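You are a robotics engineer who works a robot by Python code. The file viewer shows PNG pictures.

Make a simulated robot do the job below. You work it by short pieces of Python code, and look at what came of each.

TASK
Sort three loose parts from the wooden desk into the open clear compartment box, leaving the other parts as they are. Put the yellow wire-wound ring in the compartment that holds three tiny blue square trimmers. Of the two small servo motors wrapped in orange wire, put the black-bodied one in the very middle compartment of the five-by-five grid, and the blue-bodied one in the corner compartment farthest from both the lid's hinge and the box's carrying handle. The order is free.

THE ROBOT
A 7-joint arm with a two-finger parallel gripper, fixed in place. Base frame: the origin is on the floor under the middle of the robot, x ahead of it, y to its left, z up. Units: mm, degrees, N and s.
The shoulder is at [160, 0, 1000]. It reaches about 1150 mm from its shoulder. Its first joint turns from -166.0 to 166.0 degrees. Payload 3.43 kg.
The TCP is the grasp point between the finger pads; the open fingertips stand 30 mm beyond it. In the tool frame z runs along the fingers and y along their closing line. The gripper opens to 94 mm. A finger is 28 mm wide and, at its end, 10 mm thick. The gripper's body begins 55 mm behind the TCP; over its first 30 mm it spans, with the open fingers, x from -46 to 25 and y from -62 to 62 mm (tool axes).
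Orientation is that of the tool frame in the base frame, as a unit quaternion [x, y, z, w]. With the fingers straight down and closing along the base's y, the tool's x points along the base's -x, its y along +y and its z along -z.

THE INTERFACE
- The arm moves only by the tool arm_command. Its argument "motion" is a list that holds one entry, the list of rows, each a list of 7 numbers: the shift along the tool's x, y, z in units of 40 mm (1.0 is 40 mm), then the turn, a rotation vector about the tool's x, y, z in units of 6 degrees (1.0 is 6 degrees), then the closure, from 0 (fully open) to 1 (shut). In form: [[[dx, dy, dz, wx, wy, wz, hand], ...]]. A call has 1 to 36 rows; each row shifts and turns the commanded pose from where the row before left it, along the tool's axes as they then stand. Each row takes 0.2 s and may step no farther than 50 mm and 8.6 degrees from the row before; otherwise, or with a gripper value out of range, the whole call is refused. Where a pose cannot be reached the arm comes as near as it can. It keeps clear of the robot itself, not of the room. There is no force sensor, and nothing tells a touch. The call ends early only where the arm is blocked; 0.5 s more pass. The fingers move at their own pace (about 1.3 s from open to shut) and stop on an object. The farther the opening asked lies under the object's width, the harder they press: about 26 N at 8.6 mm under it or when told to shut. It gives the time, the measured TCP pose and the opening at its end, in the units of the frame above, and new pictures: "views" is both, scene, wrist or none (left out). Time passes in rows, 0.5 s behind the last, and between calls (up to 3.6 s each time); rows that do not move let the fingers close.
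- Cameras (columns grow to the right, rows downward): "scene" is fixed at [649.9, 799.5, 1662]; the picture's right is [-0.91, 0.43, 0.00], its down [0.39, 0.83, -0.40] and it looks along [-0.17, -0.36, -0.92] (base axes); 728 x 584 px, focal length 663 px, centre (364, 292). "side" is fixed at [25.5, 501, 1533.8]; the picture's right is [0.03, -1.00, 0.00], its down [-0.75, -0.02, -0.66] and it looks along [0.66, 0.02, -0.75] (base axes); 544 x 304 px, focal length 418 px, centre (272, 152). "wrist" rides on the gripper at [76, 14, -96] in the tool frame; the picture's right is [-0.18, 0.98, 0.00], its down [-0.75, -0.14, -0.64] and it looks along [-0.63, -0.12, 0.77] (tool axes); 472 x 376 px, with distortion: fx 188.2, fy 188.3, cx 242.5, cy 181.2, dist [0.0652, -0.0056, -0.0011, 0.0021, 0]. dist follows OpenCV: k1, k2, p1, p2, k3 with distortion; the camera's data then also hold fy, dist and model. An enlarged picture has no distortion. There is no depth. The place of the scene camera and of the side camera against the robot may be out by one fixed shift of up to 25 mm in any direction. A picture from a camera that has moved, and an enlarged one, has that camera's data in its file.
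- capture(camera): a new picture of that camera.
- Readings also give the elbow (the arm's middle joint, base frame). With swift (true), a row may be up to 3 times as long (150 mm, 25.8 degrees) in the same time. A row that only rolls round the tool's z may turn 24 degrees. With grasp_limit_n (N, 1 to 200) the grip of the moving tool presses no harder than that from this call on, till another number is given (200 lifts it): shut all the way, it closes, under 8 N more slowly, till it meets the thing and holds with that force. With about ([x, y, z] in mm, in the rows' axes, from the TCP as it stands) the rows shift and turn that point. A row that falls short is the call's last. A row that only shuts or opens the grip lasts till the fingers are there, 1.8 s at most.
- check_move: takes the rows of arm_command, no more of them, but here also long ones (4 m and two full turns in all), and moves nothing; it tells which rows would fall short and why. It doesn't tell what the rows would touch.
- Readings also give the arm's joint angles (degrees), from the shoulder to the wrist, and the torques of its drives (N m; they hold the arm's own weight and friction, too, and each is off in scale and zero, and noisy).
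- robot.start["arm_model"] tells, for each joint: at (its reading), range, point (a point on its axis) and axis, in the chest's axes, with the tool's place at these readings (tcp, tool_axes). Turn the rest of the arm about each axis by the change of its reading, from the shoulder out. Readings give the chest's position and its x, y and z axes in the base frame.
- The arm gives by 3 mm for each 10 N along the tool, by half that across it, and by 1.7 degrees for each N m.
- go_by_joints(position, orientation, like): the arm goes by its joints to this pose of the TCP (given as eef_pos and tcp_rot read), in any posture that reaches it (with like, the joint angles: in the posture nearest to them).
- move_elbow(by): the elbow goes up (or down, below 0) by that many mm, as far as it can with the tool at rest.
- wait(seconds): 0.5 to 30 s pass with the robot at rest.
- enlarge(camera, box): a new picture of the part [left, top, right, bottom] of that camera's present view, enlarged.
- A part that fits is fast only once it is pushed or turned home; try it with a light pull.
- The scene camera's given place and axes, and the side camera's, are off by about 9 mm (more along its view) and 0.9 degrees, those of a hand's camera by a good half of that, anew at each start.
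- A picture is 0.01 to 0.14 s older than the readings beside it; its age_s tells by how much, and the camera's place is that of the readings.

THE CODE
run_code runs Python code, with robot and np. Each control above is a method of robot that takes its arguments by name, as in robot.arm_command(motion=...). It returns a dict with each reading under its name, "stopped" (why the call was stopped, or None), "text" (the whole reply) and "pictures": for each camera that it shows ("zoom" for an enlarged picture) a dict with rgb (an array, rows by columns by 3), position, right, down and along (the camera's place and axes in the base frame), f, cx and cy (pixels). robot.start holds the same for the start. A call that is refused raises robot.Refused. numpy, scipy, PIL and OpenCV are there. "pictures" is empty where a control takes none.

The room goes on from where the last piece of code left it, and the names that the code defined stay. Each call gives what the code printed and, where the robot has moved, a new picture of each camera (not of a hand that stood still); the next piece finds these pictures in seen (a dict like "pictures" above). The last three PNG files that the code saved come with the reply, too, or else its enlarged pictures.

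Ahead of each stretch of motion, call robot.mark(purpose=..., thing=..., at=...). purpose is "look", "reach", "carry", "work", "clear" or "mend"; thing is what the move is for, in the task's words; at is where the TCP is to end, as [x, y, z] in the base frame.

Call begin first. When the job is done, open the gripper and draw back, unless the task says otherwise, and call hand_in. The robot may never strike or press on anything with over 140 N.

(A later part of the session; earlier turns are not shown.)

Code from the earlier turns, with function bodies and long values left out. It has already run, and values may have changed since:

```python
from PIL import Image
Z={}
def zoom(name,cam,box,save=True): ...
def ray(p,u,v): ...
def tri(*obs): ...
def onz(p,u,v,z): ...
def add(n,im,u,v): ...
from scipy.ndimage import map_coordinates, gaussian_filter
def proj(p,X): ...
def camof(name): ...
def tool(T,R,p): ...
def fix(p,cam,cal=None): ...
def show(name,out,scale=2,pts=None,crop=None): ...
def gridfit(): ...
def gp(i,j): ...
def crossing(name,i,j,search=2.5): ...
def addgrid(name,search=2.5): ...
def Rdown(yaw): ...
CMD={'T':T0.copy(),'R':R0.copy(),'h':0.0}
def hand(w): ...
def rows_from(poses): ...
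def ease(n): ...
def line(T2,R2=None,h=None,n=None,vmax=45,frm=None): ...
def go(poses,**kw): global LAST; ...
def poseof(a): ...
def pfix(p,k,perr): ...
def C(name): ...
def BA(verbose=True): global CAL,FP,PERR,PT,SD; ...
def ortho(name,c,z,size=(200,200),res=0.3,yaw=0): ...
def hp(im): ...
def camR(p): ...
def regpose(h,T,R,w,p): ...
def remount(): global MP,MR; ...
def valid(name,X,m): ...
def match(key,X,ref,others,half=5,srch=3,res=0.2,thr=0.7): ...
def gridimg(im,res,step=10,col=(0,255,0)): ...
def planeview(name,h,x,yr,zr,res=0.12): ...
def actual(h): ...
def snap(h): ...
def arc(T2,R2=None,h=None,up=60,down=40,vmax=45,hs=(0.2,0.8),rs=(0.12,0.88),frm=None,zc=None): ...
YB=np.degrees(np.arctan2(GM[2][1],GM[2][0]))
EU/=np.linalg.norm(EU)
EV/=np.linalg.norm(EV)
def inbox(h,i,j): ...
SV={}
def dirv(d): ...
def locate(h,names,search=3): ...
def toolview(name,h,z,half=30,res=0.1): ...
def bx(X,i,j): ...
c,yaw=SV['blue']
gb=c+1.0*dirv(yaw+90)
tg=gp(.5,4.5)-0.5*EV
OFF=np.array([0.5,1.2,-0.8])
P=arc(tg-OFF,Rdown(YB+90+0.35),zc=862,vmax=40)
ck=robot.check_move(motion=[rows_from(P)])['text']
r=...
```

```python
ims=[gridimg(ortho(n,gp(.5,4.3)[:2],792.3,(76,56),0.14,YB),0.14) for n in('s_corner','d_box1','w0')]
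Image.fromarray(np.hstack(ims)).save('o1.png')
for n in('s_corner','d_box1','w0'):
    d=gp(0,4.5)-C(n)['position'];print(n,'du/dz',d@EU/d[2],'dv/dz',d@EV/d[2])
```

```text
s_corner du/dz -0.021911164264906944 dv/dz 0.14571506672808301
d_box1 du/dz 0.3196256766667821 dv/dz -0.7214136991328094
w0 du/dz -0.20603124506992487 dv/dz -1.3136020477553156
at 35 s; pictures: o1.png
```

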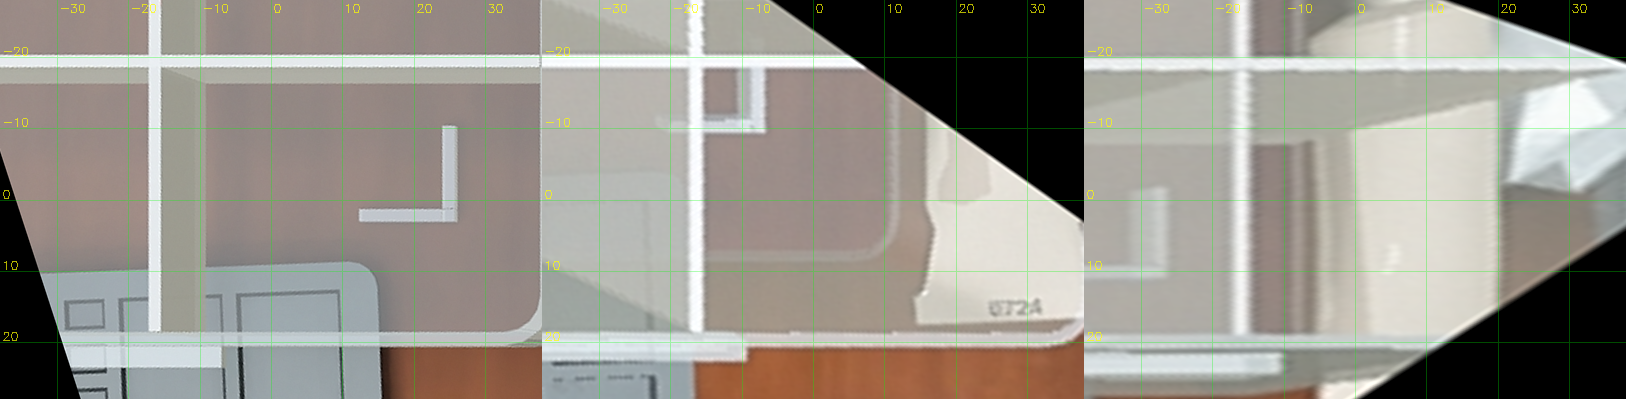

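```python
tg=CMD['T']-0.4*EU+[0,0,-13.4]
robot.mark(purpose='carry',thing='blue-bodied servo motor',at=np.r_[gp(.5,4.5)[:2],823.5].tolist())
r=go(line(tg,n=3));snap('h13')
zoom('w13_l','wrist',[140,0,340,160],False);zoom('w13_r','wrist',[250,0,450,160],False);zoom('w13_tip','wrist',[180,95,310,199]);remount()
locate('h13',['w13_l','w13_r','w13_tip']);inbox('h13',0,4)
T,R=actual('h13');d=T+30*R[:,2]-gp(.5,4.5)
if abs(d@EU)<2 and abs(d@EV)<4 and d[2]<3:
    robot.mark(purpose='clear',thing='blue-bodied servo motor',at=T.tolist())
    r=go([(CMD['T'],CMD['R'],hand(46))])
    zoom('w13_rel','wrist',[180,85,310,189])
```

```text
stopped None pos [536.1, 741.0, 824.2] err [ 0.9  2.6 -0.5] roterr [0.14, -0.31, -0.03] w 29.7 q [-57.7, 56.7, 10.6, 67.5, -10.8, 56.5, 22.2] tau [1.31, -49.23, 3.84, -14.01, 0.1, 0.25, 0.03]
h13 actual [535.8 740.7 823.9] minus cmd [ 0.6  2.4 -0.8] rot [0.11, -0.29, -0.02] w 29.7
w13_l (376, 472, 3) 452.1 242.4 419.4
w13_r (376, 472, 3) 465.2 -12.1 424.7
w13_tip (376, 472, 3) 688.6 227.5 310.8
6 crossings, correction [-0.38, -0.03, 0.52, 0.01, 0.03, -0.04] rms 0.24
h13 tip u(hinge+) 0.53 v 0.26 above rim 2.14 rot [-0.11, -0.31, 90.28] YB 46.96296979585913
stopped None pos [536.6, 740.5, 824.0] err [ 1.4  2.1 -0.7] roterr [0.09, -0.21, -0.13] w 45.9 q [-57.6, 56.7, 10.6, 67.5, -10.8, 56.5, 22.2] tau [1.12, -48.37, 4.33, -14.01, 0.19, 0.27, -0.02]
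w13_rel (376, 472, 3) 688.6 227.5 346.6
at 36 s; pictures: scene, wrist, side, w13_tip.png, w13_rel.png
```

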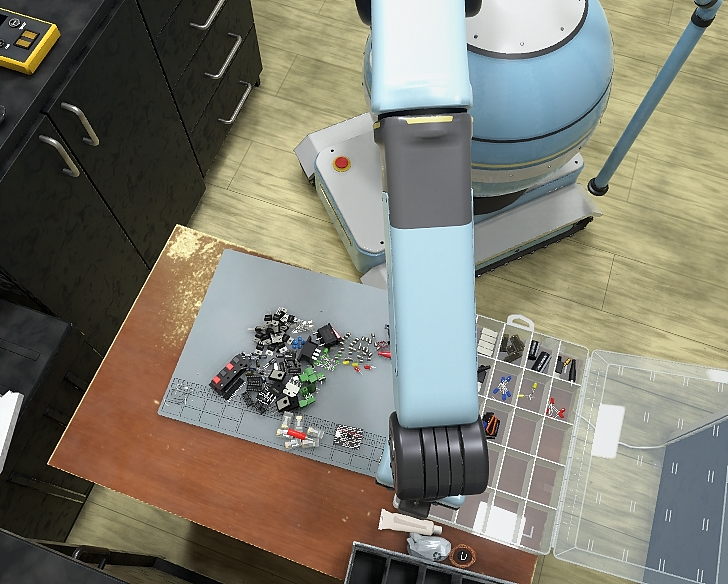

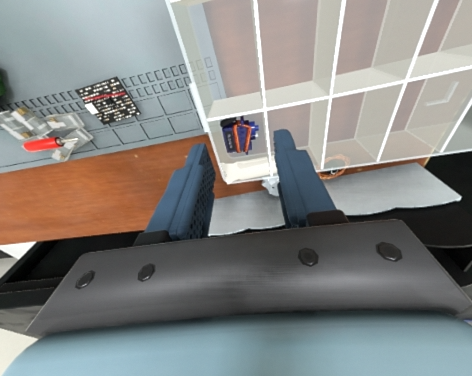

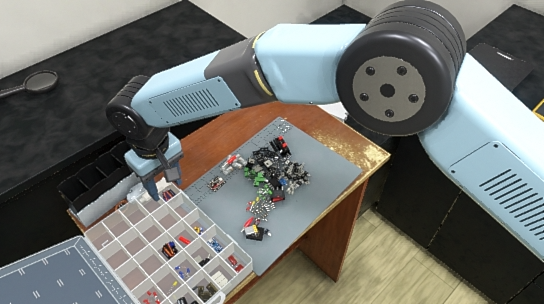

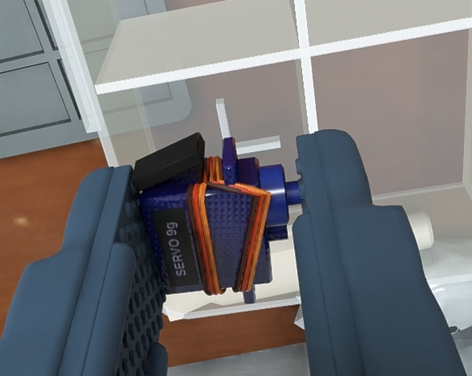

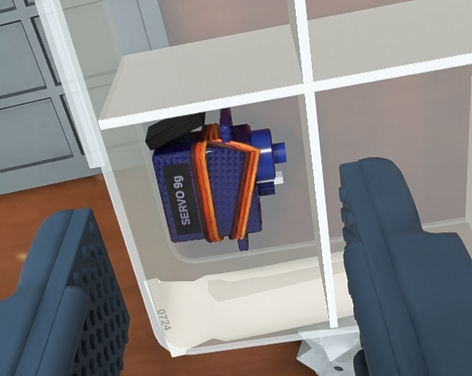

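```python
tg=np.array([600,610,960.])
robot.mark(purpose='clear',thing='blue-bodied servo motor',at=tg.tolist())
T,R,h0=CMD['T'],CMD['R'],CMD['h'];c1=T+[0,0,100]
P=[((1-s)**2*T+2*s*(1-s)*c1+s*s*tg,R,h0*max(0,1-2*s)) for s in ease(8)]
r=go(P)
zoom('sE_box','scene',[380,290,620,570])
zoom('sE_desk','scene',[30,210,490,580],False)
zoom('sE_box1','scene',[410,295,600,445],False);zoom('sE_box2','scene',[385,410,575,562],False)
def diff(a,b):
    A=gaussian_filter(Z[a]['rgb'].astype(float),(1,1,0));B=gaussian_filter(Z[b]['rgb'].astype(float),(1,1,0))
    return np.clip(np.abs(A-B*A.mean()/B.mean())*3,0,255).astype(np.uint8)
Image.fromarray(np.hstack([diff('s_box1','sE_box1'),diff('s_box2','sE_box2')])).save('o1.png')
zoom('dE_desk','side',[130,70,400,222],False)
Image.fromarray(np.hstack([Z['d_desk']['rgb'],Z['dE_desk']['rgb']])).save('o2.png')
```

```text
stopped None pos [599.0, 610.7, 959.2] err [-1.   0.7 -0.8] roterr [0.24, -0.27, -0.13] w 93.5 q [-46.8, 40.0, 11.8, 81.6, -8.9, 59.0, 13.3] tau [0.7, -41.2, 3.75, -14.54, 0.13, 0.39, 0.02]
sE_box (584, 728, 3) 1382.8 80.3 4.2
sE_desk (584, 728, 3) 1046.5 528.2 129.4
sE_box1 (584, 728, 3) 2540.4 -176.3 -6.9
sE_box2 (584, 728, 3) 2540.4 -80.5 -451.3
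dE_desk (304, 544, 3) 835.2 286.0 164.0
at 39 s; pictures: scene, wrist, side, sE_box.png, o1.png, o2.png
```

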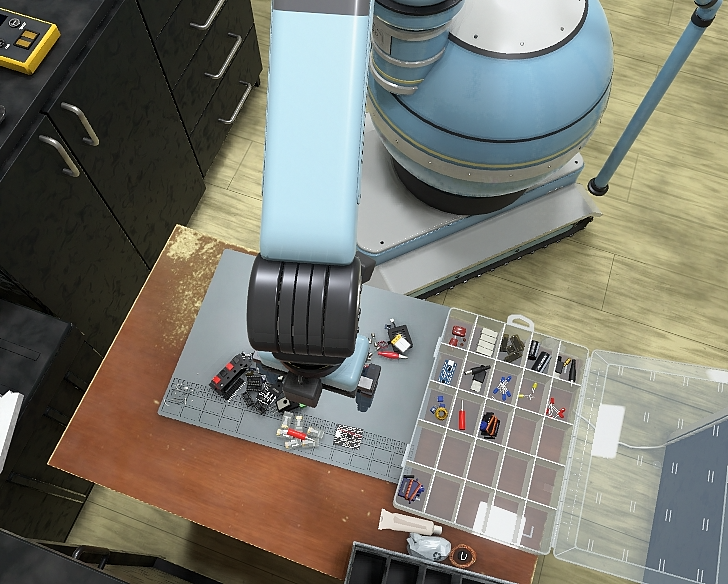

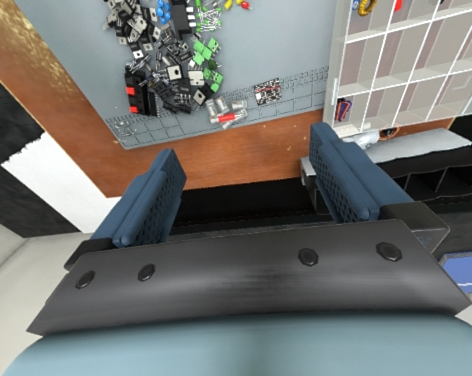

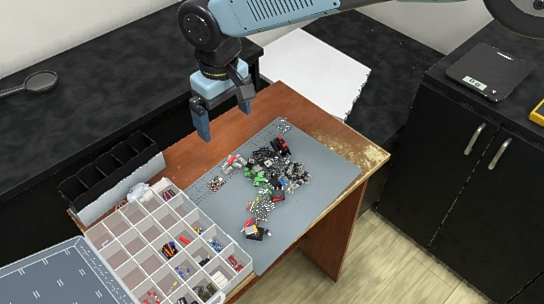

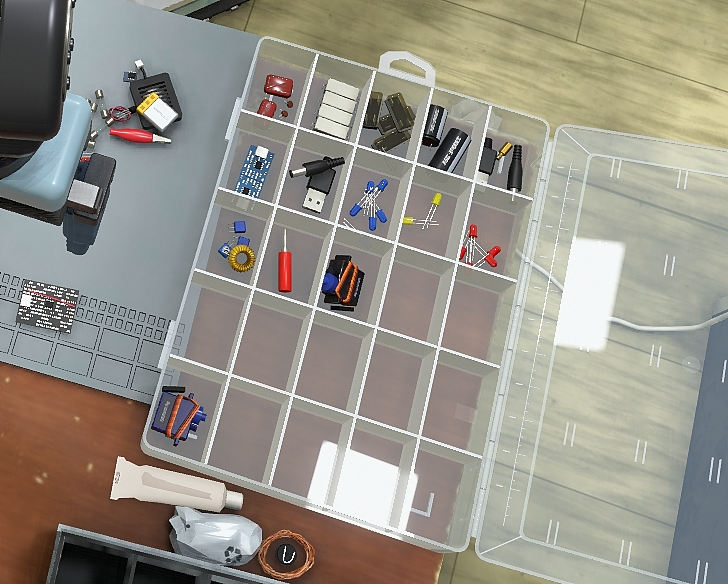

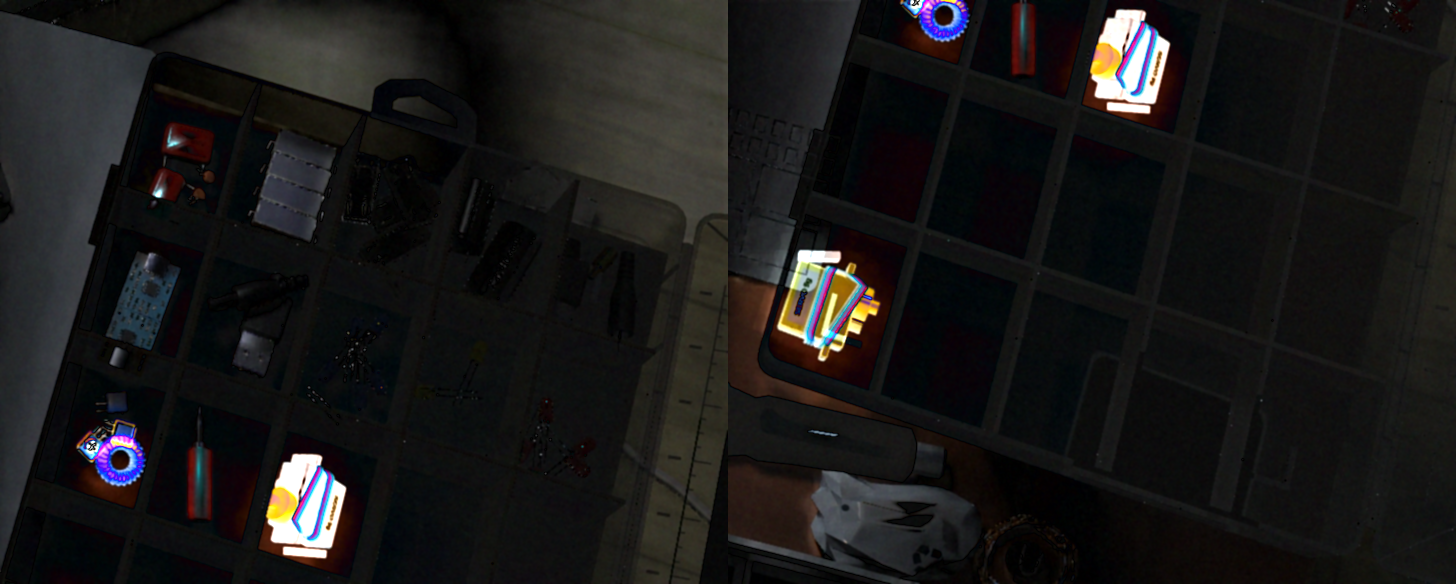

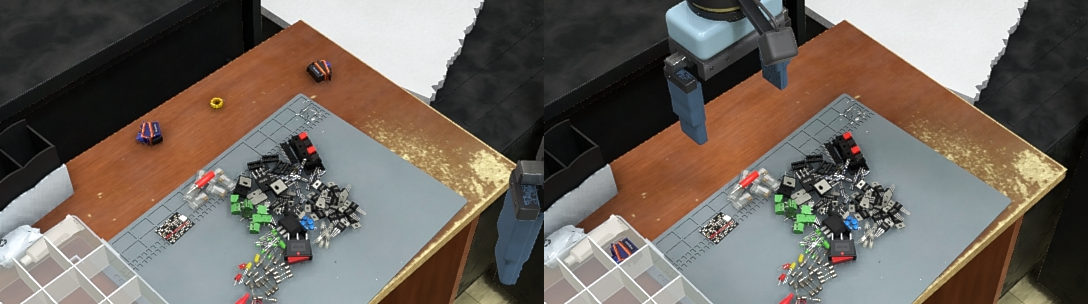

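Request:
hand_in()

```text
Handed in.
```

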